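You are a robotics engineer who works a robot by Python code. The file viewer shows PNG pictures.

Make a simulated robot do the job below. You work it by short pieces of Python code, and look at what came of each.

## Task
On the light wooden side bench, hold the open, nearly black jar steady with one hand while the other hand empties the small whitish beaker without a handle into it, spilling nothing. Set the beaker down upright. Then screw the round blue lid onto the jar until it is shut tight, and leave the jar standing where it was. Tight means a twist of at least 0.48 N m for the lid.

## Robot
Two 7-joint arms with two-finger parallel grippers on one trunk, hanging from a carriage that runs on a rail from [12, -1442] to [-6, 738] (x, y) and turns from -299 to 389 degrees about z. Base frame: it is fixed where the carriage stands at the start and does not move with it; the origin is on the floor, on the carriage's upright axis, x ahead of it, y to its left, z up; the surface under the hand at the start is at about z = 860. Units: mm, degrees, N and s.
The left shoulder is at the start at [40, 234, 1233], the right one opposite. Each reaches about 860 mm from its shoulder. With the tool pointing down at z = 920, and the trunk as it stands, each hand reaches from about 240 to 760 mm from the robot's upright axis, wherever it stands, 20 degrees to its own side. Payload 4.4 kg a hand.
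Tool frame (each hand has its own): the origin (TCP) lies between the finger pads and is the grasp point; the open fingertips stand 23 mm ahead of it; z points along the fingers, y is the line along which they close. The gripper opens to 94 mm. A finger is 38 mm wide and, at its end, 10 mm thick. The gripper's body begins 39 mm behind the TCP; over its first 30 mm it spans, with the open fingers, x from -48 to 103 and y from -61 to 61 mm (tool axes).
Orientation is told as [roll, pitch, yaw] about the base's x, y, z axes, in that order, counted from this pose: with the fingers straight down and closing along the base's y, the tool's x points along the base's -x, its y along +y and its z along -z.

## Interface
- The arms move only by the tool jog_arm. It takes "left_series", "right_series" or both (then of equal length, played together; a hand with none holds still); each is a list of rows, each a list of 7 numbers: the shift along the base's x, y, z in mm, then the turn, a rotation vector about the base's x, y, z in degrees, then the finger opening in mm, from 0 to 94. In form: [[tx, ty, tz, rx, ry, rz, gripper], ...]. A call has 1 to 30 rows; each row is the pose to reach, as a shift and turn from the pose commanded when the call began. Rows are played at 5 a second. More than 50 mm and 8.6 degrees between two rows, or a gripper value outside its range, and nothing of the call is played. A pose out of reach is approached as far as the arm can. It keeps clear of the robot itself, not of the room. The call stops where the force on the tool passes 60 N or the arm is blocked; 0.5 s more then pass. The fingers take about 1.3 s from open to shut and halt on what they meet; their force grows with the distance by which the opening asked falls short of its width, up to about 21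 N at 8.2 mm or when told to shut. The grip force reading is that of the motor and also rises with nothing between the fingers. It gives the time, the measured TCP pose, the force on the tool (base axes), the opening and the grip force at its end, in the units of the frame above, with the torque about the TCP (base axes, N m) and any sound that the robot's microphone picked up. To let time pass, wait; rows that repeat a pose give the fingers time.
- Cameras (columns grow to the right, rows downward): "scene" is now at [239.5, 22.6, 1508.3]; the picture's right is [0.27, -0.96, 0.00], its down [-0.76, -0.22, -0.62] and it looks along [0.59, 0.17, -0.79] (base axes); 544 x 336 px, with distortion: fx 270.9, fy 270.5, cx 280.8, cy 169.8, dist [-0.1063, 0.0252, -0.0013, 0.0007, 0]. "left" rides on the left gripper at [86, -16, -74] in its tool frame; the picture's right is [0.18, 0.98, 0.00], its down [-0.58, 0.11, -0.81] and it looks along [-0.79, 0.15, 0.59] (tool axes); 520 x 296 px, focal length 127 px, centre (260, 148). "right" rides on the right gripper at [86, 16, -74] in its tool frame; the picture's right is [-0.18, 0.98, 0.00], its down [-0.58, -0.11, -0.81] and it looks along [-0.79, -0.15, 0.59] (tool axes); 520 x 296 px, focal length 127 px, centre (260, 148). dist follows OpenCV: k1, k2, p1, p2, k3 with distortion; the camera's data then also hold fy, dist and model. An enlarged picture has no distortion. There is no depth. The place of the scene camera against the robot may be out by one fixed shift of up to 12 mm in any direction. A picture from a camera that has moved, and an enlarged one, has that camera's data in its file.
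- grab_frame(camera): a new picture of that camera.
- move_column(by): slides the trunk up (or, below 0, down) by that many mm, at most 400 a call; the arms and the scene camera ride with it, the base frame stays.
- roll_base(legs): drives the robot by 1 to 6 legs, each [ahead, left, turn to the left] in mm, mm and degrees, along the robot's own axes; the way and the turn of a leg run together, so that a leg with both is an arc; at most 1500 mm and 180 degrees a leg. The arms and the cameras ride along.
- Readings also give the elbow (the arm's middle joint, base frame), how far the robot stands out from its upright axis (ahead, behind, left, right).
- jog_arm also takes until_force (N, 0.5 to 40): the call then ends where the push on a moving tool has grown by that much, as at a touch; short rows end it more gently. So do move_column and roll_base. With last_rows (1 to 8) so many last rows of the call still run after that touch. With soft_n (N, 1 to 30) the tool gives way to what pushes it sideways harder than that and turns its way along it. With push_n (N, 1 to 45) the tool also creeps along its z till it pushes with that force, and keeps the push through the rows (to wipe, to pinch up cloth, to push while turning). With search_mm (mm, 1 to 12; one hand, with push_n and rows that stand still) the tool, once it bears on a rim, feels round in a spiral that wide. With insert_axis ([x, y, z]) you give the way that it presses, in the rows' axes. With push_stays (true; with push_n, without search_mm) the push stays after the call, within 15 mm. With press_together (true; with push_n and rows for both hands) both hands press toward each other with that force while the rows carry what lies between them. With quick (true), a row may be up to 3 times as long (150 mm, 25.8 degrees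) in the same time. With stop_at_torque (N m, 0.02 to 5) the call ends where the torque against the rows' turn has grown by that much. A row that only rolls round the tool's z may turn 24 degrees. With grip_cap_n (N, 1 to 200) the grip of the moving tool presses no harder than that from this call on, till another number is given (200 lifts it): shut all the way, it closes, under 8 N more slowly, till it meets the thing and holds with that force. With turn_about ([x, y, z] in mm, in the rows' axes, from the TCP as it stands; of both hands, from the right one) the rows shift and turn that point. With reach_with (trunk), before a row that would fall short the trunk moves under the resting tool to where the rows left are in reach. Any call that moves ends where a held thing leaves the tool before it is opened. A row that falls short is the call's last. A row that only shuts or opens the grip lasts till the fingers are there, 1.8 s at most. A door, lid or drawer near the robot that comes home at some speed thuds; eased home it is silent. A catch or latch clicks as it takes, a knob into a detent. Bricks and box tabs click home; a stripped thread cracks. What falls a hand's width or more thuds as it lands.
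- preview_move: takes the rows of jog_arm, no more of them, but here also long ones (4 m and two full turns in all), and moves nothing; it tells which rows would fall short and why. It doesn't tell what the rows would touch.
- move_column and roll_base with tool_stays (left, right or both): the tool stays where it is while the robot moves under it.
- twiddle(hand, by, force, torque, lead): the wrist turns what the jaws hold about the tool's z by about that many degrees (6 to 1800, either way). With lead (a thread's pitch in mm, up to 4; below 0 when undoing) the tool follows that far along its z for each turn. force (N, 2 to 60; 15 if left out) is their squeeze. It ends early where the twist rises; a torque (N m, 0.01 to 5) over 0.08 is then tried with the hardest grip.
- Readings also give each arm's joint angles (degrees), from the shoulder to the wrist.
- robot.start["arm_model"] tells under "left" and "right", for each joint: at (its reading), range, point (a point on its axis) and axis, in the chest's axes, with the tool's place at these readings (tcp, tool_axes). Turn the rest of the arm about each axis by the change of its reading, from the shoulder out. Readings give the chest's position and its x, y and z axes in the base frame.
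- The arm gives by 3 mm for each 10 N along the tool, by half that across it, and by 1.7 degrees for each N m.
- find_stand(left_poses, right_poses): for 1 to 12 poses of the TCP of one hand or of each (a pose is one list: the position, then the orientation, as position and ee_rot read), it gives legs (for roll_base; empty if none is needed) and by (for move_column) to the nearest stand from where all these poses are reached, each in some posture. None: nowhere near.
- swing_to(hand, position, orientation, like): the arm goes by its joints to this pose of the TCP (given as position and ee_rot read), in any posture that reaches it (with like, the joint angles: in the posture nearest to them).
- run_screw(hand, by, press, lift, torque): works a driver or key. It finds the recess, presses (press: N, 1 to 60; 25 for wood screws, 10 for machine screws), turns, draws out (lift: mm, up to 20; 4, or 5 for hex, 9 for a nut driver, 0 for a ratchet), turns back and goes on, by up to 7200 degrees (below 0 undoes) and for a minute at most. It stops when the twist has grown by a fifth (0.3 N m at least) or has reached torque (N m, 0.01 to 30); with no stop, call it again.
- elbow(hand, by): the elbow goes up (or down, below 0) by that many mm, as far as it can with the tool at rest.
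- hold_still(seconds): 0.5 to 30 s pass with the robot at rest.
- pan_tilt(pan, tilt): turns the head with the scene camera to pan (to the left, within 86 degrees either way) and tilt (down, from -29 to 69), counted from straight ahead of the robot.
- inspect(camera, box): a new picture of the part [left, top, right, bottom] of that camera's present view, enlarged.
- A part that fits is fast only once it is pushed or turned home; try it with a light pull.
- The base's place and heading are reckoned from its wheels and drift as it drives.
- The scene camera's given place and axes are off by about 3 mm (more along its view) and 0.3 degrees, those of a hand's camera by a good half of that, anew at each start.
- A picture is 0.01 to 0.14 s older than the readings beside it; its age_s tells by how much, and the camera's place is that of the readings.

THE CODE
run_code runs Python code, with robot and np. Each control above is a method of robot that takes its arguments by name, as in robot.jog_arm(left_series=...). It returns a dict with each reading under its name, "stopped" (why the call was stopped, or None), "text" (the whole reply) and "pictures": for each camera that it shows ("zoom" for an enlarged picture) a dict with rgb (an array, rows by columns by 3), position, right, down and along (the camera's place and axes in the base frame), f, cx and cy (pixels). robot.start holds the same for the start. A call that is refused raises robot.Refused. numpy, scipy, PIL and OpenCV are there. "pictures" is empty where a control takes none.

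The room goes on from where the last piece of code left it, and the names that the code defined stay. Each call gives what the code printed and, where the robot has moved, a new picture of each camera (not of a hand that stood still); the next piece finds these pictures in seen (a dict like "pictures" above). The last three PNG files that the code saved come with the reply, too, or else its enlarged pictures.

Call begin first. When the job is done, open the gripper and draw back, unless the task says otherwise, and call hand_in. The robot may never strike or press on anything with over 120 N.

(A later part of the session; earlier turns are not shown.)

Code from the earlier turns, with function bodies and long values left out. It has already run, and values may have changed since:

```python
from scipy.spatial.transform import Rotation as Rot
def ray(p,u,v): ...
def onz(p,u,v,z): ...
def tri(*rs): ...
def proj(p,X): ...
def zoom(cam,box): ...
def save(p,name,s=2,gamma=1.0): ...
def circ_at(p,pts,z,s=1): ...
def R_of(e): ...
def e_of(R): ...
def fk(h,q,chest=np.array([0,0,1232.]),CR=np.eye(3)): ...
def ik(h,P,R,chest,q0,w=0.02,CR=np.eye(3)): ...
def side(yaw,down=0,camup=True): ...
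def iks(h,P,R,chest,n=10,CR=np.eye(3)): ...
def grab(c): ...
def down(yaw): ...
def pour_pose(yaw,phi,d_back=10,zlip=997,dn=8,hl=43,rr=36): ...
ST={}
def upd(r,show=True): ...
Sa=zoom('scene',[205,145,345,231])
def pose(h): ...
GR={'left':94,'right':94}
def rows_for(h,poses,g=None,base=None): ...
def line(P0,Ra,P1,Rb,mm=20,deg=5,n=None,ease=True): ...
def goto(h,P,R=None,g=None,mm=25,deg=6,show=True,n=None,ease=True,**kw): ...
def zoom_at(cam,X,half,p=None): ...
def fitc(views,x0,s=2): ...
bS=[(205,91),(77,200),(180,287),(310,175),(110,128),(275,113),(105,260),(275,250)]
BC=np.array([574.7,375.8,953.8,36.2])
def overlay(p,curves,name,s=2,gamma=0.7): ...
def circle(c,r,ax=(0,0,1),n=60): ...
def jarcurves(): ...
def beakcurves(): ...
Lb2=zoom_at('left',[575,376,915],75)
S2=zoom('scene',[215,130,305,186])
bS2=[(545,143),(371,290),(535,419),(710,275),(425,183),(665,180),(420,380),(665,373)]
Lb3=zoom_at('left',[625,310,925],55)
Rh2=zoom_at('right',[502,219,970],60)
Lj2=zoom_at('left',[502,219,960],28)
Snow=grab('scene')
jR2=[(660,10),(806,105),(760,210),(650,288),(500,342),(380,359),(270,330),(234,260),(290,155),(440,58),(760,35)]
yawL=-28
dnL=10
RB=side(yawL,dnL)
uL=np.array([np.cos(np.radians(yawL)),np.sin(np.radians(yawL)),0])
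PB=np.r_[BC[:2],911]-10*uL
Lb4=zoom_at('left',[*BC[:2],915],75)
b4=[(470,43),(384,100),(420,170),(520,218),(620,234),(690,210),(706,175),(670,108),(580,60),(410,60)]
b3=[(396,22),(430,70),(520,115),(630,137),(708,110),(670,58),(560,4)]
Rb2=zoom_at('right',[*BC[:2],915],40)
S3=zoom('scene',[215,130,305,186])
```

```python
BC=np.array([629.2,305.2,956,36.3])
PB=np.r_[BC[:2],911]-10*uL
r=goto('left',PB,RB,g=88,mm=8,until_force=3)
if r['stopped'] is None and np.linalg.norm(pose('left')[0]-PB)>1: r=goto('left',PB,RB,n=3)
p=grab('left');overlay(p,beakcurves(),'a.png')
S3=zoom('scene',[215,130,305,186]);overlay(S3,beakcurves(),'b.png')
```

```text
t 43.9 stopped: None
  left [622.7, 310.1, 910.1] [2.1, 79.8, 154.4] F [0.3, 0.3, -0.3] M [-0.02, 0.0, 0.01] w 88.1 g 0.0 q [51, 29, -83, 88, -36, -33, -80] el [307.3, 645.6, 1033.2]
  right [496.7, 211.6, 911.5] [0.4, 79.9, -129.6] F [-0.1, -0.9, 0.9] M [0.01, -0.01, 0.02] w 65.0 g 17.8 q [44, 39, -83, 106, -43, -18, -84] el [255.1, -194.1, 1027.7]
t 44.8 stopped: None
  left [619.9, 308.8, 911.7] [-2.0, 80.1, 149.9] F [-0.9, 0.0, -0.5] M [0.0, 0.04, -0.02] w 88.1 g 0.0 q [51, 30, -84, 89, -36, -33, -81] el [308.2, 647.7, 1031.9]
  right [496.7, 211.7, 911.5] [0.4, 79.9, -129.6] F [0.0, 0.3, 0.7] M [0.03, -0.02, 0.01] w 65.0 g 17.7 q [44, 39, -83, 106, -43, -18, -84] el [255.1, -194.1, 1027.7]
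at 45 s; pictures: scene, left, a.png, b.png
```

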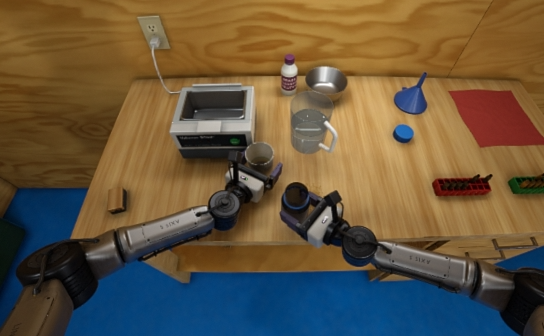

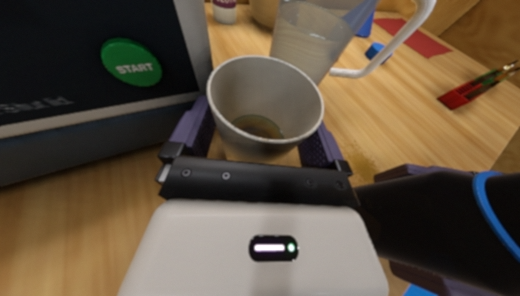

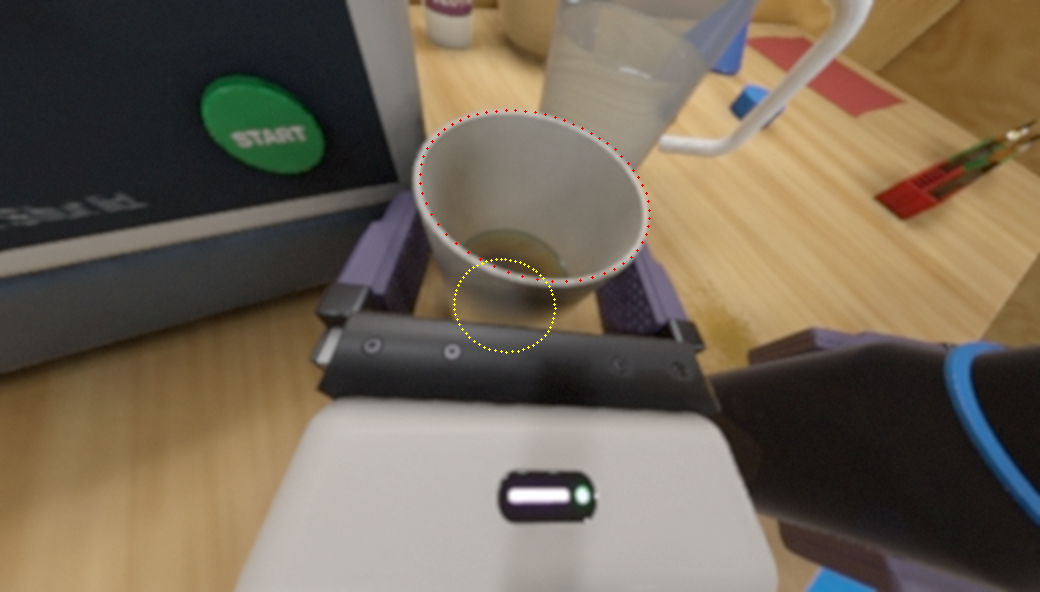

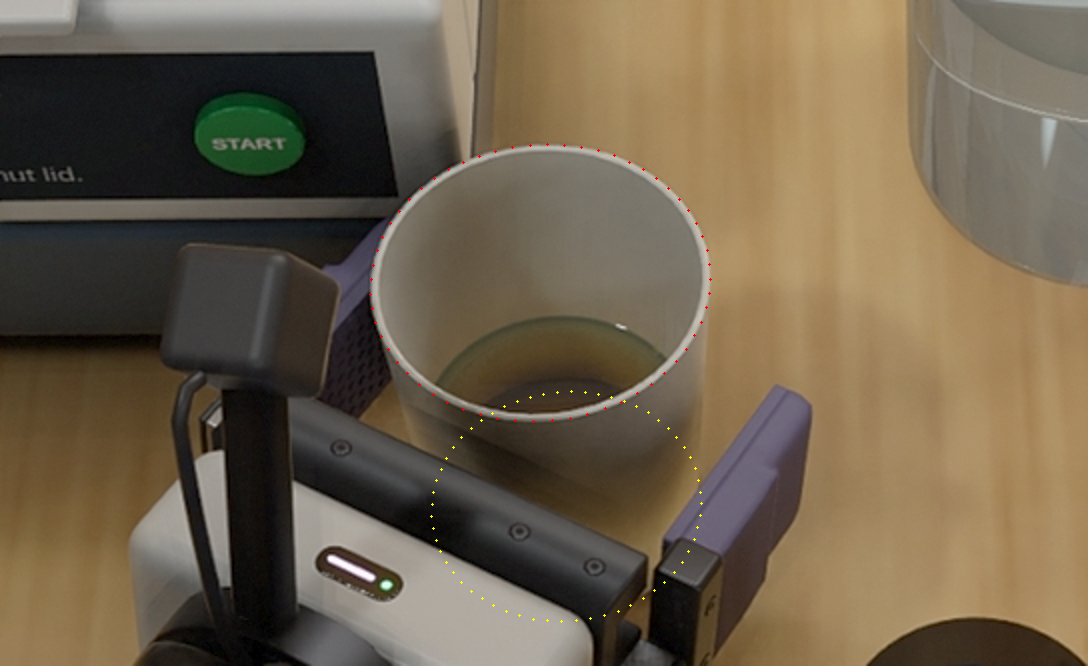

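```python
r=goto('left',PB+[0.3,0.5,0],RB,n=2)
f0=upd(robot.hold_still(seconds=0.8))
r=upd(robot.jog_arm(left_series=[[0,0,0,0,0,0,g] for g in (82,77,73,70,67,64,61,58,58)]));GR['left']=58
Pg,Rg=pose('left')
Lg=grab('left');overlay(Lg,beakcurves(),'a.png')
S3=zoom('scene',[215,130,305,186]);overlay(S3,beakcurves(),'b.png')
```

```text
t 45.6 stopped: None
  left [620.5, 311.0, 909.1] [-1.8, 80.0, 150.1] F [0.0, -0.6, 0.6] M [0.0, -0.03, 0.0] w 88.1 g 0.1 q [51, 30, -83, 88, -37, -33, -81] el [309.5, 646.0, 1029.8]
  right [496.6, 211.7, 911.5] [0.4, 79.9, -129.6] F [0.2, 0.2, 1.0] M [0.01, 0.0, -0.03] w 65.0 g 18.5 q [44, 39, -83, 106, -43, -18, -84] el [255.1, -194.1, 1027.7]
t 46.4 stopped: None
  left [620.6, 310.8, 909.3] [-1.9, 80.0, 150.0] F [-1.0, 0.0, 0.5] M [0.01, -0.01, -0.02] w 88.1 g 0.1 q [51, 30, -84, 88, -37, -33, -81] el [309.5, 646.0, 1029.8]
  right [496.6, 211.7, 911.5] [0.4, 79.9, -129.6] F [-0.1, -0.4, 1.1] M [0.0, 0.01, -0.01] w 65.0 g 18.7 q [44, 39, -83, 106, -43, -18, -84] el [255.1, -194.1, 1027.7]
t 49.6 stopped: None
  left [620.7, 311.3, 909.5] [-0.6, 79.7, 151.2] F [0.2, -0.4, 0.2] M [-0.02, -0.01, 0.01] w 68.0 g 20.7 q [51, 30, -84, 88, -36, -33, -81] el [308.2, 647.2, 1029.2]
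  right [496.7, 211.7, 911.5] [0.5, 79.9, -129.6] F [0.8, -0.3, 0.4] M [0.05, -0.02, -0.03] w 65.0 g 18.6 q [44, 39, -83, 106, -43, -18, -84] el [255.1, -194.1, 1027.7]
at 50 s; pictures: scene, left, a.png, b.png
```

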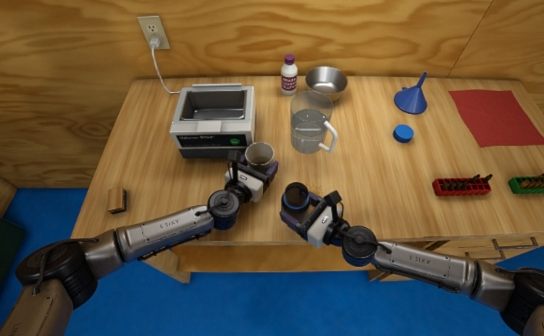

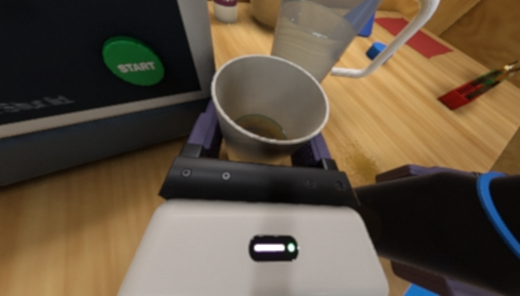

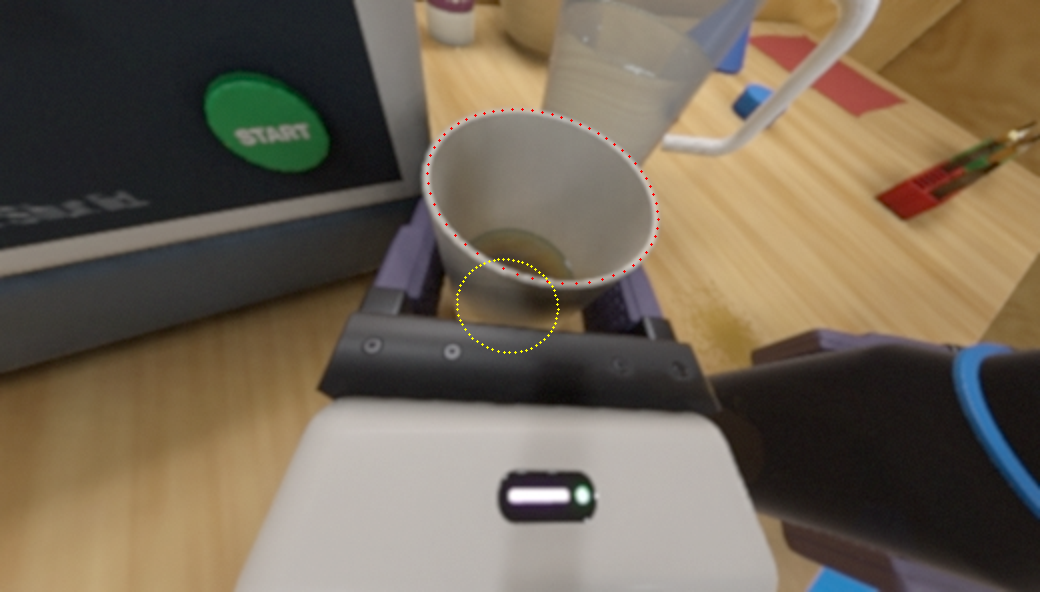

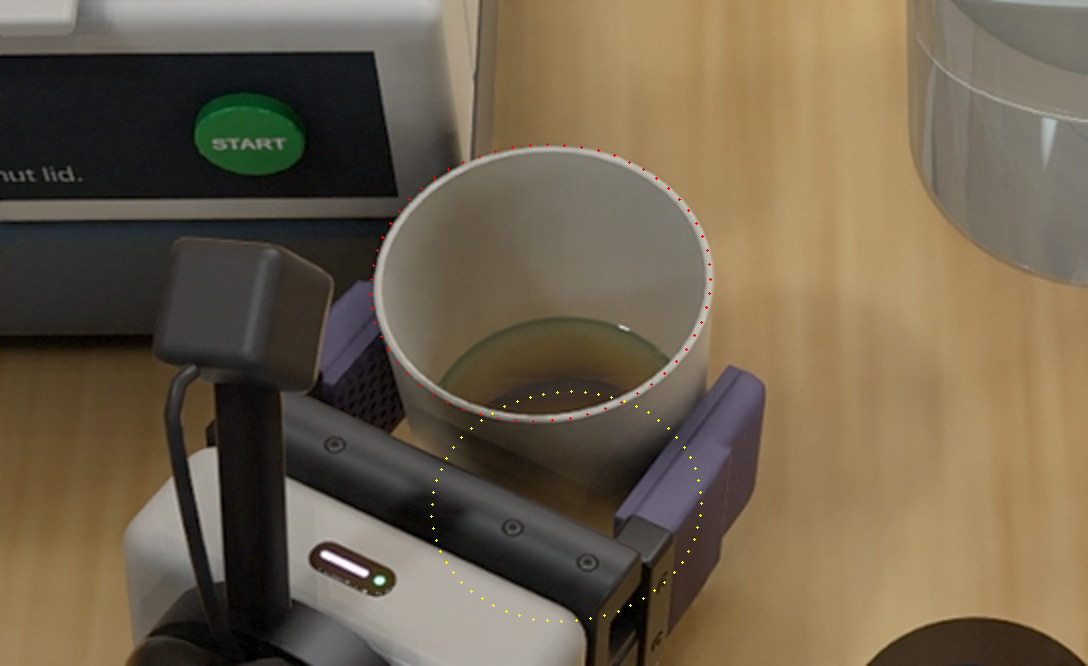

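```python
rim_t=Rg.T@(np.array([629.0,304.8,956])-Pg);ax_t=Rg.T@np.array([0,0,1.])
print(rim_t,ax_t)
r=goto('left',Pg+[-4,2,30],Rg,mm=6)
f1=upd(robot.hold_still(seconds=1.0))
p=grab('left');print('rim shift check');P_,R_=pose('left')
def heldcurves():
    P_,R_=pose('left');c=P_+R_@rim_t;a=R_@ax_t
    return [(circle(c,36.3,a),(255,0,0)),(circle(c-92*a,32,a),(255,255,0))]
overlay(p,heldcurves(),'a.png')
```

```text
[47.61  1.72  1.9 ] [ 0.98 -0.   -0.18]
t 51.6 stopped: None
  left [617.6, 313.0, 942.9] [-0.6, 79.6, 151.3] F [0.1, 0.8, -1.5] M [0.04, 0.04, 0.01] w 68.0 g 20.6 q [54, 32, -85, 94, -30, -35, -84] el [315.9, 660.7, 1050.2]
  right [496.6, 211.6, 911.5] [0.4, 79.9, -129.6] F [-0.3, -0.4, 0.0] M [-0.04, -0.02, 0.02] w 65.0 g 18.1 q [44, 39, -83, 106, -43, -18, -84] el [255.1, -194.1, 1027.7]
t 52.6 stopped: None
  left [617.4, 313.0, 942.7] [-0.5, 79.6, 151.3] F [-0.8, 0.0, -0.9] M [0.0, 0.05, 0.02] w 68.0 g 20.7 q [54, 32, -85, 94, -30, -35, -84] el [313.1, 660.4, 1052.1]
  right [496.6, 211.6, 911.5] [0.4, 79.9, -129.6] F [0.7, -0.9, -0.1] M [0.0, 0.03, 0.03] w 65.0 g 18.4 q [44, 39, -83, 106, -43, -18, -84] el [255.1, -194.1, 1027.7]
rim shift check
at 53 s; pictures: scene, left, a.png
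```

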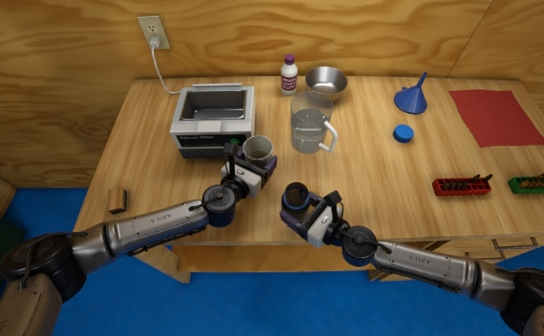

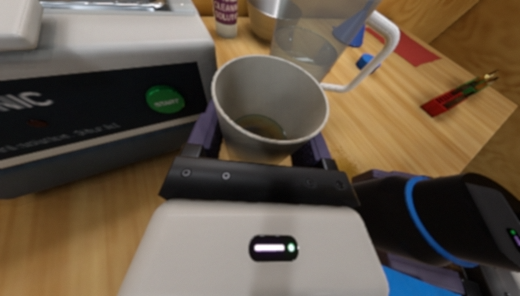

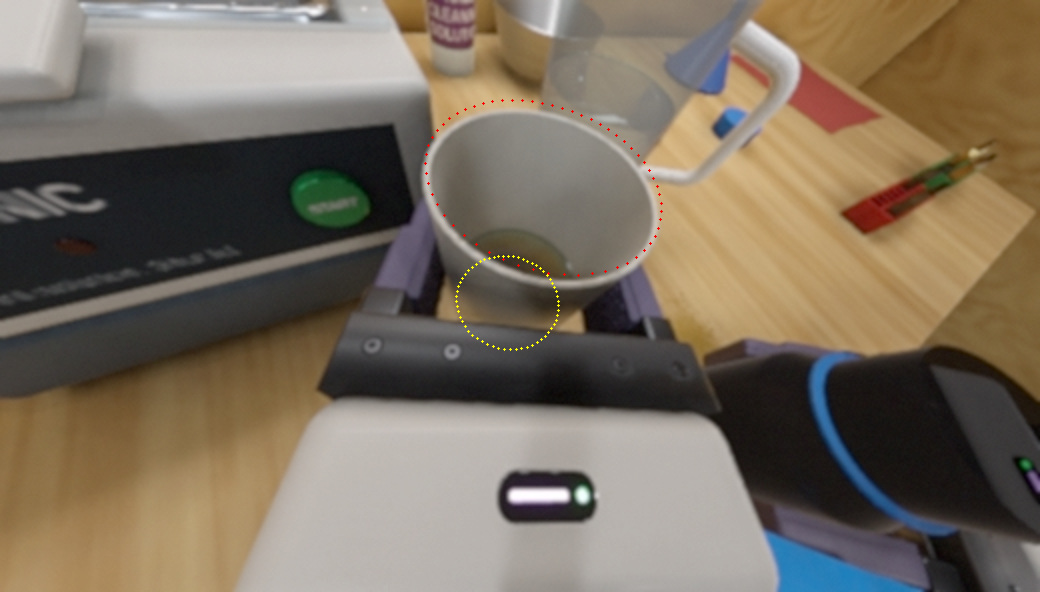

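```python
P_,R_=pose('left')
print('now',R_.T@(p['position']-P_),R_.T@p['along'],R_.T@p['right'])
print('grasp',Rg.T@(Lg['position']-Pg),Rg.T@Lg['along'],Rg.T@Lg['right'])
print(p['position']-Lg['position'],P_-Pg)
def fkpos(h):
    return fk(h,np.array(ST[h+'_joint angles']),np.array(ST['chest position']),np.array(ST['chest axes']).T)[0]
print(fkpos('left'),P_,ST['chest position'],ST['robot x, y, heading'])
for i in range(3):
    r=upd(robot.hold_still(seconds=0.5),False);q=grab('left');print(r['left_position'],r['chest position'],q['position'],r['robot x, y, heading'],r['trunk travel left (down, up)'])
```

```text
now [ 85.18 -14.68 -74.78] [-0.79  0.15  0.59] [ 0.18  0.98 -0.  ]
grasp [ 87.62 -15.41 -74.16] [-0.79  0.15  0.59] [0.18 0.98 0.  ]
[-4.4  1.5 31. ] [-3.3  1.7 33.2]
[616.88 312.94 942.77] [617.4 313.  942.7] [-1.5, 255.7, 1245.4] [-6.0, 256.1, -0.3]
[617.4, 312.9, 942.7] [-1.5, 255.7, 1245.4] [ 573.   353.2 1040. ] [-6.0, 256.1, -0.3] [-461.0, 309.0]
[617.4, 312.9, 942.7] [-1.5, 255.7, 1245.4] [ 573.   353.2 1040. ] [-6.0, 256.1, -0.3] [-461.0, 309.0]
[617.4, 312.9, 942.7] [-1.5, 255.7, 1245.4] [ 573.   353.2 1040. ] [-6.0, 256.1, -0.3] [-461.0, 309.0]
at 54 s; pictures: scene
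```

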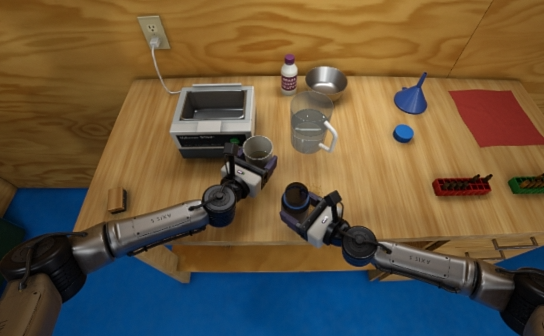

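```python
def orth(M):
    U,_,Vt=np.linalg.svd(M);return U@Vt
CAMT={'left':(np.array([86.,-16,-74]),orth(np.array([[0.1843,0.9829,0],[-0.581,0.1089,-0.8066],[-0.7927,0.1488,0.591]]).T)),
      'right':(np.array([86.,16,-74]),orth(np.array([[-0.1843,0.9829,0],[-0.581,-0.1089,-0.8066],[-0.7927,-0.1488,0.591]]).T))}
def pose_from(h,p):
    C=orth(np.stack([p['right'],p['down'],p['along']],1));R=C@CAMT[h][1].T
    return np.array(p['position'])-R@CAMT[h][0],R
def pose(h): return pose_from(h,grab(h))
Pg,Rg=pose_from('left',Lg);print(Pg,e_of(Rg),'right',pose('right')[0])
rim_t=Rg.T@(np.array([629.0,304.8,956])-Pg);ax_t=Rg.T@np.array([0,0,1.]);print(rim_t,ax_t)
JC=np.array([503.3,216.7,982.8,26])
YP=-62
def Rz(a): return Rot.from_euler('z',a,degrees=True).as_matrix()
yaw_g=np.degrees(np.arctan2(Rg[1,2],Rg[0,2]));print(yaw_g)
def pour(phi,db,zl,yaw=None,lat=0):
    yaw=YP if yaw is None else yaw
    u=np.array([np.cos(np.radians(yaw)),np.sin(np.radians(yaw)),0]);v=np.cross([0,0,1],u)
    T=Rot.from_rotvec(v*np.radians(phi)).as_matrix()
    R=T@Rz(yaw-yaw_g)@Rg
    lip=np.r_[JC[:2],zl]-db*u+lat*v
    return lip-36*(T@u)-R@rim_t,R
PH=[0,30,45,55,65,80,90,120];DB=[50,30,15,11,10,9,8,8];ZL=[1055,1032,1013,1004,999,995,994,994]
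def pp(phi): return pour(phi,np.interp(phi,PH,DB),np.interp(phi,PH,ZL))
print([pp(f)[0] for f in (0,30,60,90,110)])
r=goto('left',[560,345,1012],Rg,mm=10)
r=goto('left',*pp(0),mm=10,deg=3)
ps=[pp(f) for f in np.linspace(4,112,28)]
pv=robot.preview_move(left_series=rows_for('left',ps));print(pv['text'])
```

```text
[620.69 310.74 911.19] [ -0.56  79.76 151.36] right [497.21 210.22 911.26]
[45.9   1.25  1.99] [ 0.98 -0.   -0.18]
-28.078607018271455
[array([ 459.35,  302.2 , 1010.19]), array([ 461.12,  298.87, 1016.25]), array([ 470.5 ,  281.23, 1019.04]), array([ 479.68,  263.96, 1040.12]), array([ 488.36,  247.64, 1052.67])]
t 57.3 stopped: None
  left [559.5, 344.1, 1009.0] [-0.5, 79.6, 151.4] F [-0.1, -0.5, -2.3] M [0.0, 0.02, 0.0] w 68.0 g 20.8 q [59, 42, -87, 114, -20, -44, -91] el [295.8, 721.7, 1094.3]
  right [496.5, 211.6, 911.5] [0.5, 79.9, -129.6] F [-1.1, -0.4, -0.4] M [0.04, 0.01, 0.01] w 65.0 g 18.0 q [44, 39, -83, 106, -43, -18, -84] el [255.1, -194.1, 1027.7]
t 61.1 stopped: None
  left [459.8, 302.9, 1010.0] [-0.7, 79.9, 117.7] F [-0.5, 0.3, -0.1] M [0.04, -0.03, 0.01] w 68.0 g 19.8 q [60, 48, -91, 120, -25, -14, -92] el [277.4, 745.7, 1104.8]
  right [496.6, 211.6, 911.5] [0.4, 79.9, -129.6] F [0.5, -0.2, 0.7] M [0.02, 0.01, -0.02] w 65.0 g 18.6 q [44, 39, -83, 106, -43, -18, -84] el [255.1, -194.1, 1027.7]
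every row is in reach
at 61 s; pictures: scene, left
```

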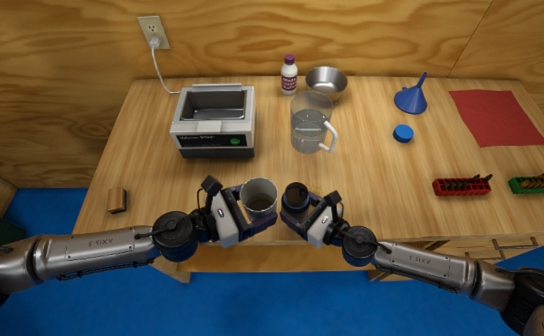

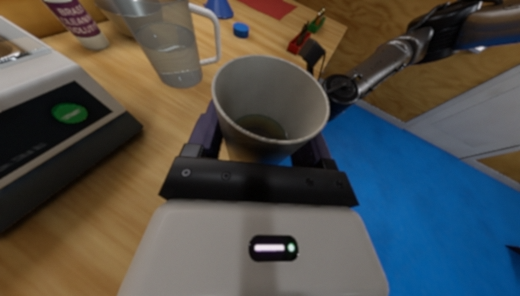

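```python
print({k:v for k,v in pv.items() if k not in('pictures',)})
CH=np.array(ST['chest position']);CR=np.array(ST['chest axes']).T
for f in (0,20,60,110):
    print(f);iks('left',*pp(f),CH,8,CR)
```

```text
{'stopped': None, 'text': 'every row is in reach', 'every row is in reach': ''}
0
   left [  15.   27.  -31.  120. -118.   40.  -25.] margin 24 elbow [155. 644. 923.]
   left [ 60.  48. -91. 120. -25. -13. -92.] margin 24 elbow [ 279.  745. 1107.]
   left [  71.   47. -105.  120.  134.   19.  114.] margin 24 elbow [ 303.  740. 1149.]
20
   left [  33.   35.  -47.  123. -129.   53.    1.] margin 21 elbow [230. 688. 989.]
   left [ 105.   33. -138.  123.  154.   25.  120.] margin 9 elbow [ 363.  672. 1307.]
   left [  83.   44. -110.  123.   20.  -23. -119.] margin 21 elbow [ 328.  727. 1200.]
60
   left [  83.   30.  -93.  113. -106.   68.   23.] margin 31 elbow [ 378.  648. 1200.]
   left [  89.   29. -101.  113.   76.  -62. -155.] margin 17 elbow [ 382.  645. 1231.]
110
   left [  97.    2. -109.   79.  107. -103. -168.] margin 4 elbow [ 414.  470. 1280.]
at 61 s; pictures: none, as the robot has not moved
```

```python
r=upd(robot.elbow(hand='left',by=-110));print(r['text'].split('\n')[0])
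print(pose('left')[0])
```

```text
t 63.0 stopped: None
  left [460.0, 302.9, 1010.0] [-0.6, 79.9, 117.9] F [0.4, -0.6, -1.1] M [0.03, -0.02, 0.01] w 68.0 g 20.3 q [37, 44, -63, 120, 39, -17, -167] el [225.6, 730.8, 1025.1]
  right [496.6, 211.7, 911.5] [0.4, 79.9, -129.6] F [-0.4, -0.3, 0.0] M [0.0, 0.03, -0.03] w 65.0 g 17.9 q [44, 39, -83, 106, -43, -18, -84] el [252.6, -194.0, 1026.8]
clock: 63.0
[ 460.67  302.9  1010.72]
at 63 s; pictures: scene
```

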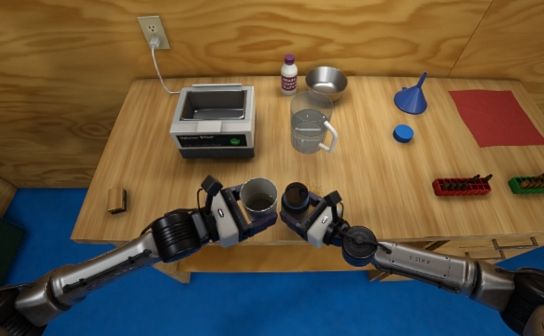

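```python
r=upd(robot.elbow(hand='left',by=48))
r=goto('left',*pour(0,55,1057,yaw=-84),mm=8,deg=2.5)
```

```text
t 64.2 stopped: None
  left [459.9, 303.1, 1009.8] [-0.5, 79.9, 118.0] F [-0.3, 0.7, -1.0] M [0.05, -0.01, 0.0] w 68.0 g 20.4 q [48, 47, -76, 121, 11, -13, -133] el [253.5, 741.2, 1065.6]
  right [496.6, 211.7, 911.5] [0.4, 79.9, -129.6] F [0.3, 0.2, 1.0] M [0.01, -0.02, -0.03] w 65.0 g 18.2 q [44, 39, -83, 106, -43, -18, -84] el [252.8, -194.5, 1022.8]
t 67.2 stopped: None
  left [494.2, 317.5, 1013.2] [-0.6, 79.8, 95.3] F [-0.6, 0.0, -0.6] M [0.0, 0.0, -0.02] w 68.0 g 20.8 q [77, 45, -107, 104, 13, 23, -124] el [320.8, 728.8, 1169.7]
  right [496.6, 211.7, 911.5] [0.3, 79.9, -129.7] F [0.1, -0.8, 0.4] M [0.0, -0.02, 0.01] w 65.0 g 18.4 q [44, 39, -83, 106, -43, -18, -84] el [254.8, -189.8, 1022.8]
at 67 s; pictures: scene, left
```

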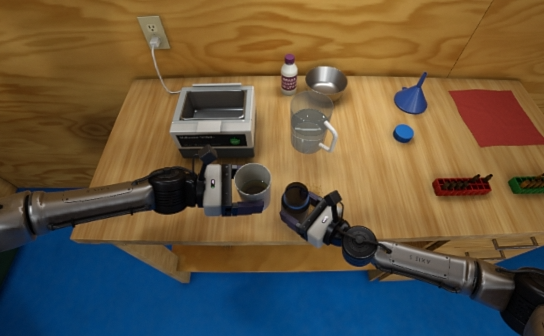

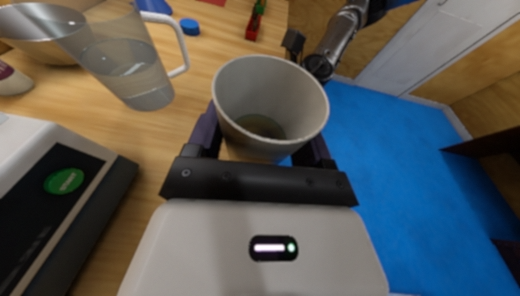

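```python
YP=-76
r=goto('left',*pour(18,42,1043,yaw=-82),mm=8,deg=2.5)
r=goto('left',*pp(36),mm=8,deg=2.5)
pv=robot.preview_move(left_series=rows_for('left',[pp(f) for f in np.linspace(39,114,26)]));print(pv['text'])
p=grab('left');overlay(p,heldcurves()+jarcurves()[:1],'a.png')
p=grab('right');overlay(p,heldcurves()+jarcurves()[:1],'b.png')
p=zoom_at('scene',JC[:3],40);overlay(p,heldcurves()+jarcurves()[:1],'c.png')
```

```text
t 69.7 stopped: None
  left [489.9, 314.8, 1011.3] [0.4, 61.8, 98.4] F [-0.9, 0.0, -1.3] M [0.02, 0.0, 0.01] w 68.0 g 20.7 q [97, 39, -126, 109, 9, 11, -111] el [346.4, 707.0, 1259.7]
  right [496.6, 211.6, 911.5] [0.4, 79.9, -129.6] F [-0.1, 0.5, 1.2] M [-0.02, 0.01, -0.01] w 65.0 g 18.5 q [44, 39, -83, 106, -43, -18, -84] el [254.8, -189.8, 1022.8]
t 72.2 stopped: None
  left [483.9, 304.0, 1013.8] [-0.6, 43.8, 103.3] F [-0.2, 0.9, -0.9] M [-0.01, 0.0, 0.02] w 68.0 g 20.9 q [114, 24, -143, 113, 15, 0, -99] el [370.9, 625.4, 1364.4]
  right [496.6, 211.5, 911.5] [0.4, 79.9, -129.6] F [0.6, -0.3, 0.1] M [0.0, 0.02, 0.0] w 65.0 g 18.6 q [44, 39, -83, 106, -43, -18, -84] el [254.8, -189.8, 1022.8]
every row is in reach
at 72 s; pictures: scene, left, a.png, b.png, c.png
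```

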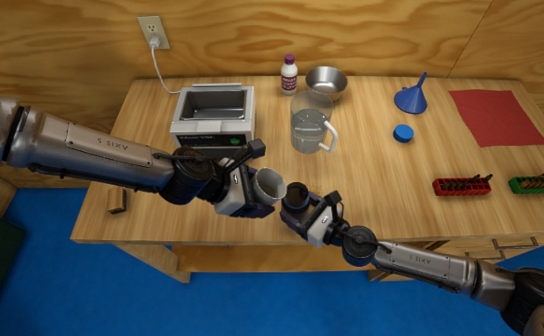

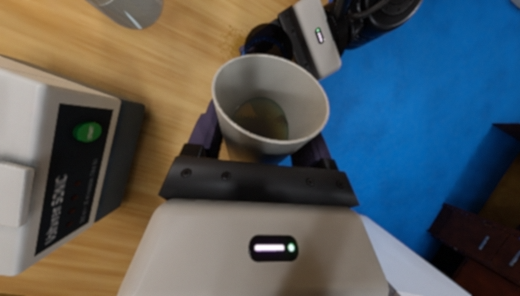

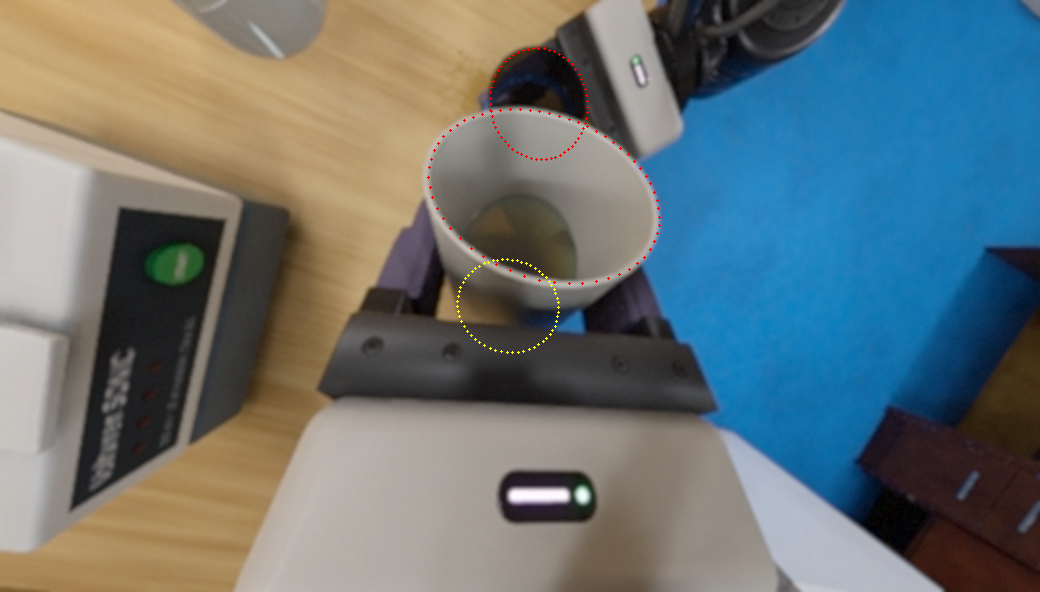

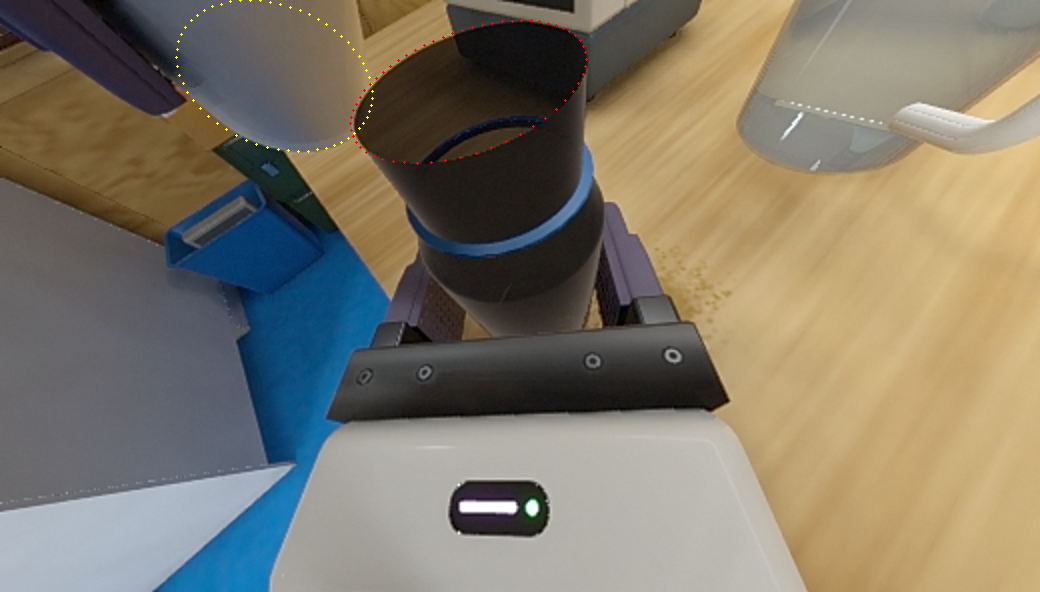

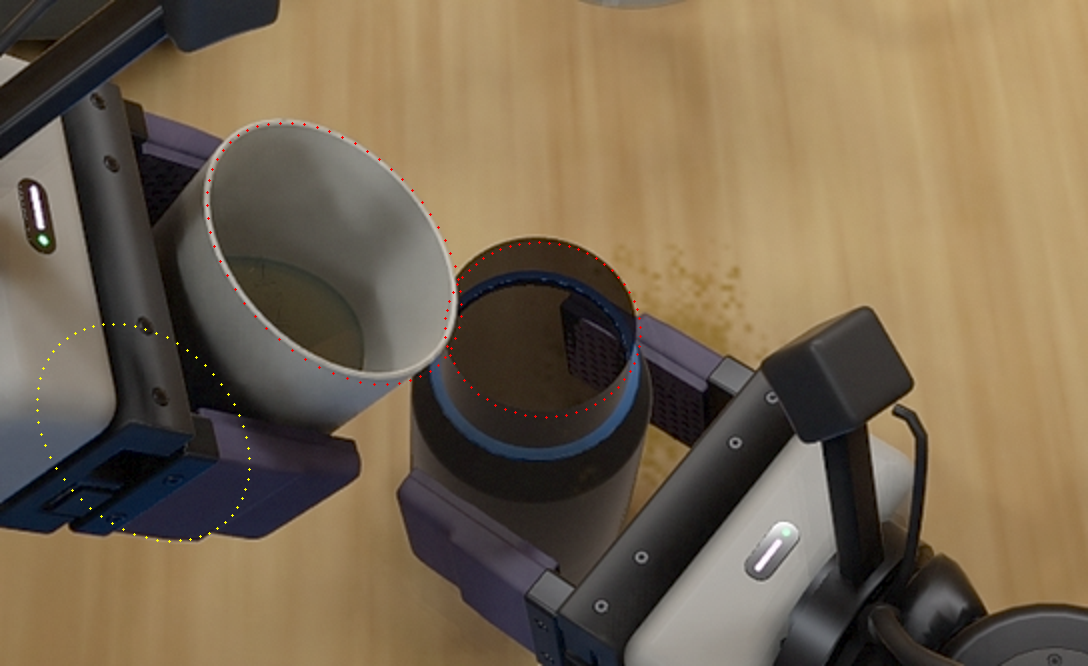

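```python
r=goto('left',*pour(36,26,1026,yaw=-94),mm=8,deg=2.5)
if r['left_joint angles'][5]>8:
    r=upd(robot.elbow(hand='left',by=-180))
```

```text
t 74.7 stopped: None
  left [511.0, 306.0, 1015.5] [0.1, 43.8, 86.0] F [-0.3, 0.6, -0.8] M [-0.01, 0.0, 0.0] w 68.0 g 20.3 q [113, 21, -144, 100, 7, 23, -102] el [379.3, 609.8, 1359.1]
  right [496.6, 211.6, 911.5] [0.4, 79.9, -129.6] F [0.7, 0.0, -0.1] M [0.04, 0.02, 0.04] w 65.0 g 18.0 q [44, 39, -83, 106, -43, -18, -84] el [254.8, -196.3, 1027.9]
t 77.0 stopped: None
  left [511.0, 306.2, 1015.7] [0.1, 43.7, 86.0] F [0.3, 1.4, -1.0] M [-0.03, 0.0, 0.01] w 68.0 g 20.9 q [78, 38, -92, 100, -72, 47, -43] el [349.8, 692.5, 1179.6]
  right [496.6, 211.9, 911.5] [0.3, 79.9, -129.7] F [0.1, -1.4, 2.6] M [-0.03, 0.04, 0.02] w 65.0 g 18.1 q [45, 39, -84, 106, -44, -18, -83] el [255.3, -194.6, 1025.1]
at 77 s; pictures: scene, left
```

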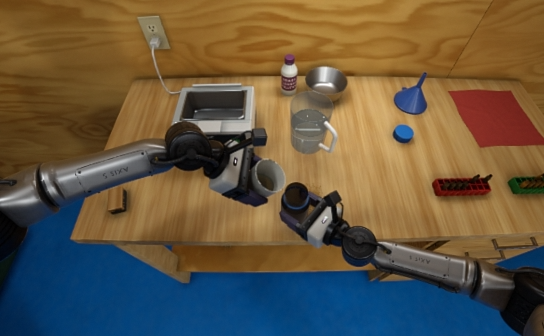

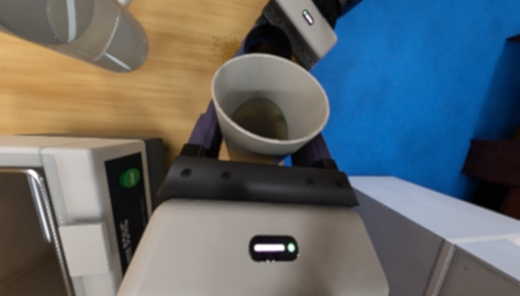

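```python
JC[0]=503.8
r=goto('left',*pp(45),mm=8,deg=2.5,until_force=5)
r=goto('left',*pp(54),mm=5,deg=1.5,until_force=4)
def lipnow():
    P_,R_=pose('left');c=P_+R_@rim_t;a=R_@ax_t;d=np.array([0,0,-1.])+a*a[2];d/=np.linalg.norm(d)
    return c+36*d,np.degrees(np.arccos(a[2]))
def views():
    l,f=lipnow();print('lip rel. mouth',l-JC[:3],'tilt',f)
    cv=heldcurves()[:1]+jarcurves()[:1]+[(l,(0,255,255)),(np.r_[l[:2],JC[2]],(0,255,0))]
    overlay(zoom_at('left',l,70),cv,'a.png');overlay(grab('right'),cv,'b.png');overlay(zoom_at('scene',JC[:3],35),cv,'c.png')
views()
pv=robot.preview_move(left_series=rows_for('left',[pp(f) for f in np.linspace(56,114,30)]));print(pv['text'])
```

```text
t 80.0 stopped: None
  left [485.6, 294.9, 1012.5] [-0.2, 34.4, 104.0] F [-0.4, 0.7, -1.5] M [-0.03, 0.01, 0.0] w 68.0 g 19.9 q [85, 37, -100, 112, -99, 45, 1] el [357.4, 685.1, 1210.7]
  right [496.6, 211.9, 911.5] [0.3, 79.9, -129.7] F [0.0, -0.7, 0.5] M [0.01, 0.04, 0.0] w 65.0 g 18.5 q [45, 39, -84, 106, -44, -18, -83] el [255.3, -194.6, 1025.1]
t 82.3 stopped: None
  left [485.9, 290.5, 1014.3] [-0.2, 25.8, 103.9] F [0.4, 0.8, -1.1] M [0.0, 0.0, -0.01] w 68.0 g 20.9 q [88, 33, -102, 110, -97, 53, 2] el [373.7, 665.3, 1227.2]
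  right [496.6, 212.0, 911.5] [0.4, 79.9, -129.6] F [0.3, 0.6, -0.6] M [0.01, 0.0, 0.0] w 65.0 g 18.2 q [45, 39, -84, 106, -44, -18, -83] el [255.3, -194.6, 1025.1]
lip rel. mouth [-3.97 11.33 21.19] tilt 53.939351077588434
every row is in reach
at 83 s; pictures: scene, left, a.png, b.png, c.png
```

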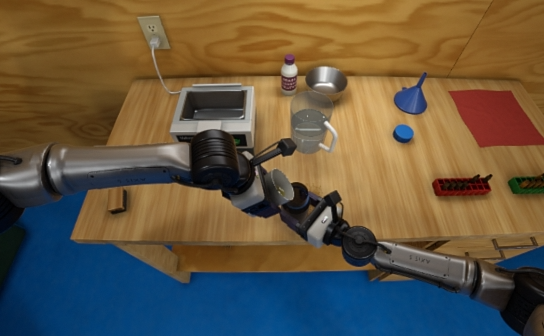

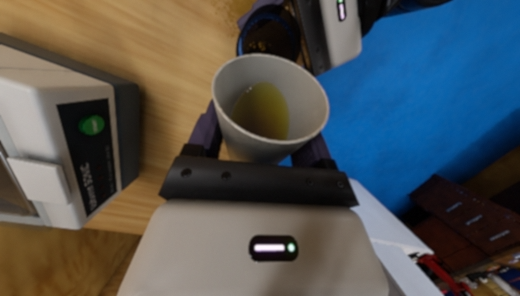

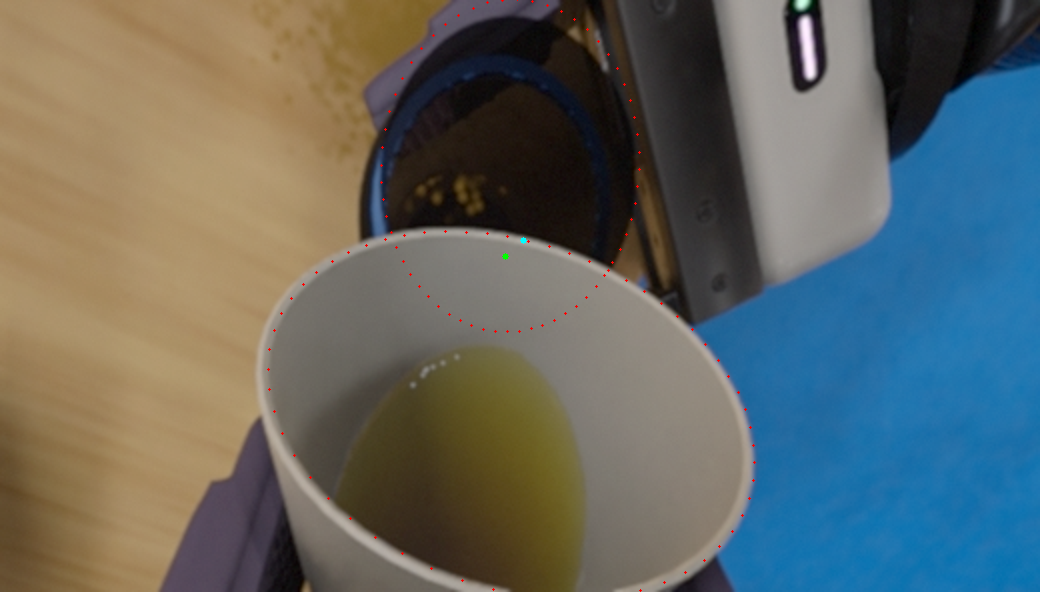

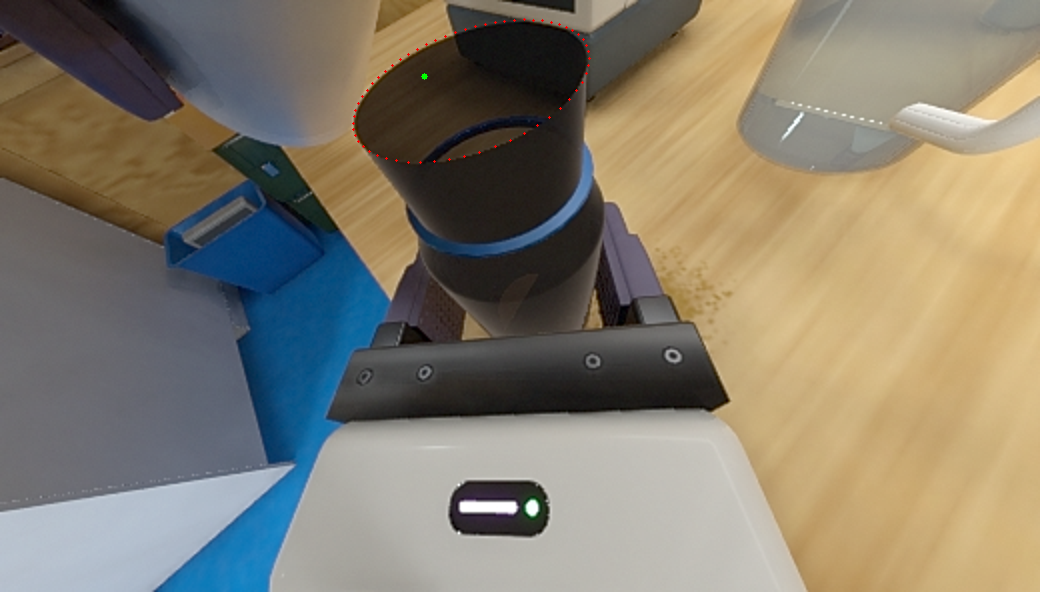

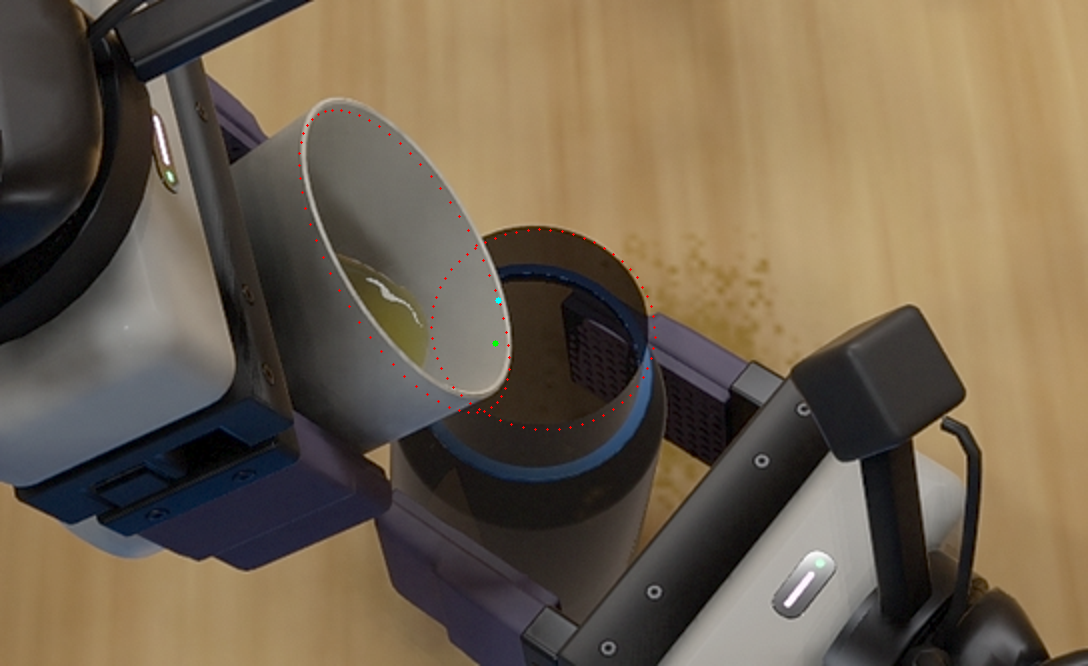

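```python
ps=[pp(f) for f in np.linspace(54,92,31)[1:]]
r=upd(robot.jog_arm(left_series=rows_for('left',ps)))
print([l for l in r['text'].split('\n') if 'sound' in l.lower() or 'heard' in l.lower()])
views()
```

```text
t 89.3 stopped: None
  left [493.6, 268.4, 1041.5] [0.2, -12.2, 104.1] F [-0.3, 0.3, -0.5] M [-0.02, 0.0, 0.03] w 67.9 g 19.6 q [99, 12, -108, 93, -81, 85, 2] el [407.9, 537.0, 1290.5]
  right [496.7, 212.0, 911.5] [0.4, 79.9, -129.6] F [0.0, 0.5, -0.2] M [0.0, -0.02, -0.01] w 65.1 g 17.9 q [46, 40, -84, 106, -43, -19, -83] el [257.8, -193.7, 1028.2]
[]
lip rel. mouth [-1.68  7.67 11.23] tilt 91.97546662356761
at 91 s; pictures: scene, left, a.png, b.png, c.png
```

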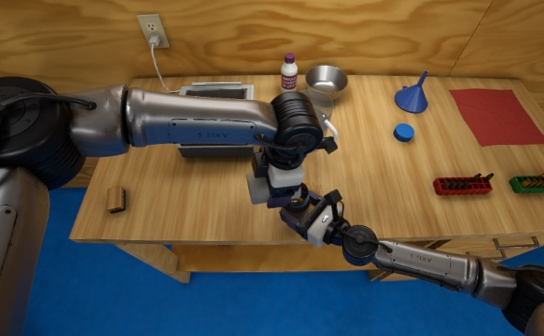

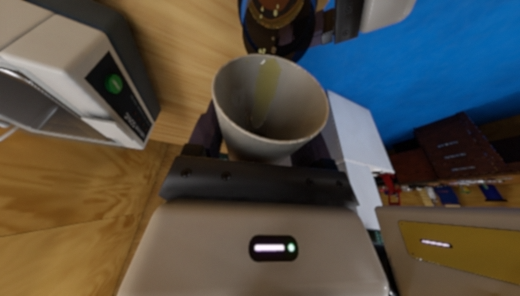

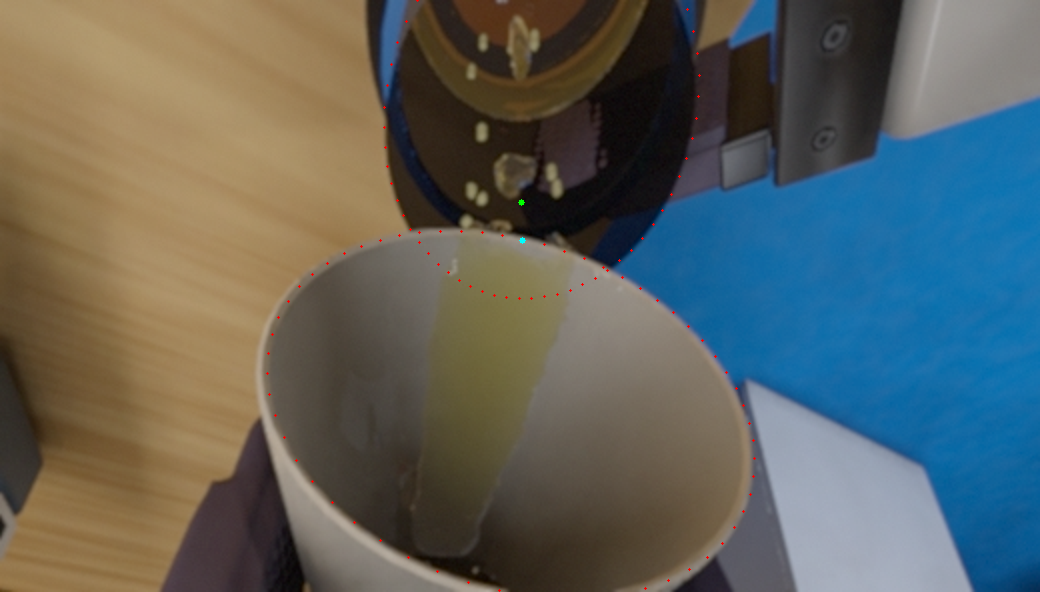

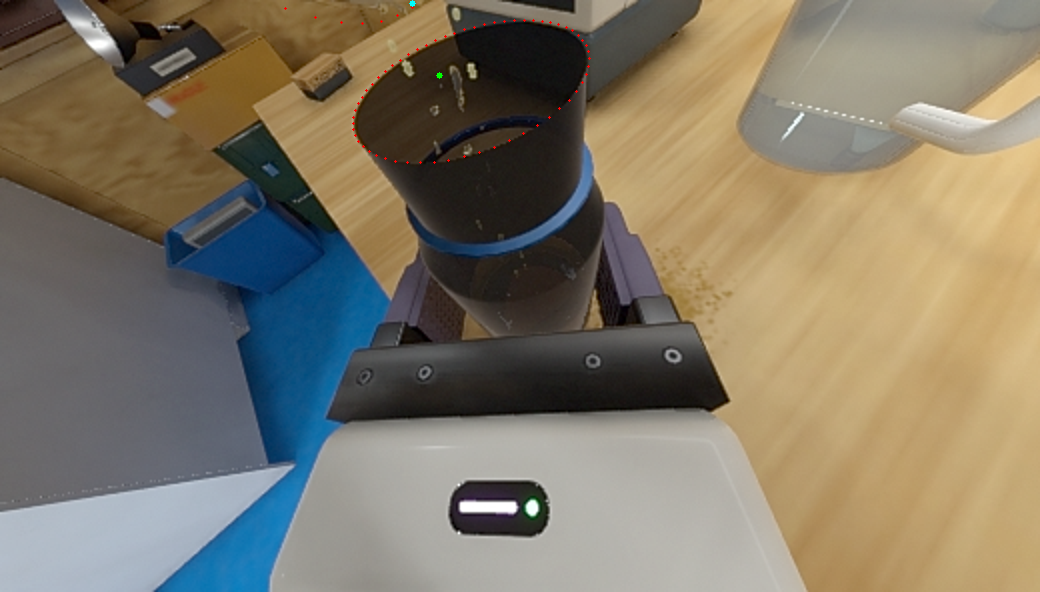

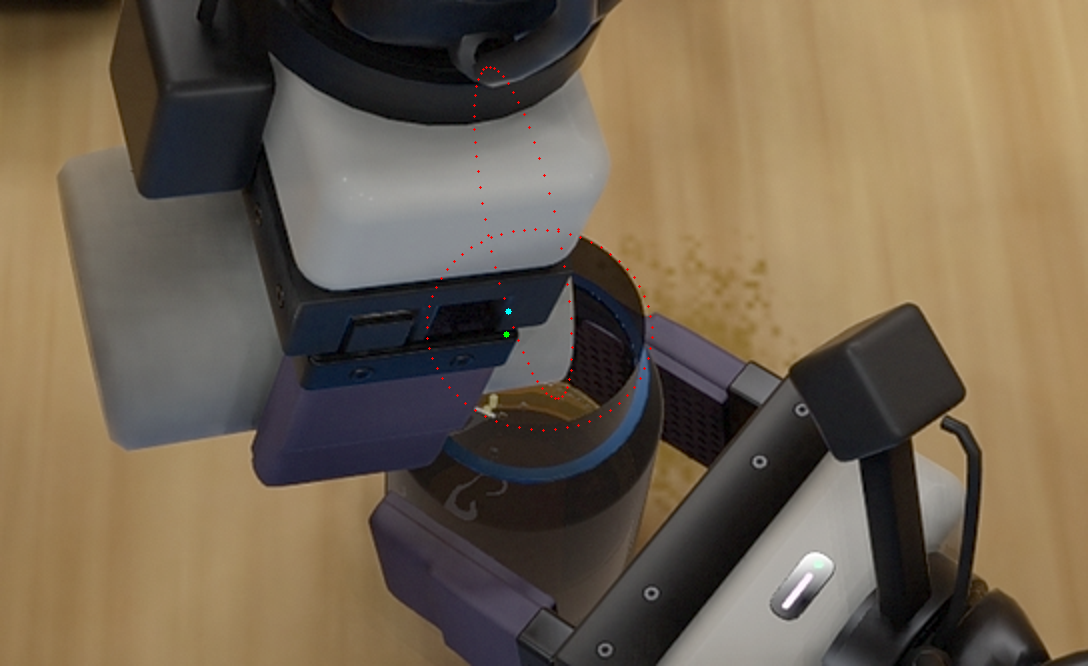

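```python
ps=[pp(f) for f in np.linspace(92,114,17)[1:]]
pv=robot.preview_move(left_series=rows_for('left',ps));print(pv['text'])
r=upd(robot.jog_arm(left_series=rows_for('left',ps)))
r=upd(robot.hold_still(seconds=5))
views()
```

```text
every row is in reach
t 98.2 stopped: None
  left [498.5, 246.6, 1054.0] [0.4, -34.2, 103.8] F [-0.1, -0.6, -1.3] M [0.0, -0.02, -0.02] w 67.9 g 19.9 q [101, -2, -114, 77, -74, 103, -2] el [408.8, 446.1, 1296.2]
  right [496.7, 212.0, 911.5] [0.4, 79.9, -129.6] F [-0.1, 0.4, -0.1] M [0.05, -0.01, 0.01] w 65.1 g 18.6 q [46, 40, -84, 106, -43, -19, -83] el [257.8, -193.7, 1028.2]
t 103.2 stopped: None
  left [498.5, 246.5, 1053.9] [0.3, -34.3, 103.9] F [-0.1, 0.1, -0.3] M [0.0, 0.0, -0.01] w 67.9 g 19.6 q [101, -2, -114, 77, -74, 103, -2] el [408.8, 446.1, 1296.2]
  right [496.7, 212.0, 911.5] [0.3, 79.9, -129.7] F [0.4, -0.2, -0.6] M [0.01, -0.03, 0.02] w 65.1 g 18.3 q [46, 40, -84, 106, -43, -19, -83] el [257.8, -193.7, 1028.2]
lip rel. mouth [-1.06  7.73 12.62] tilt 113.93303335460496
at 104 s; pictures: scene, left, a.png, b.png, c.png
```

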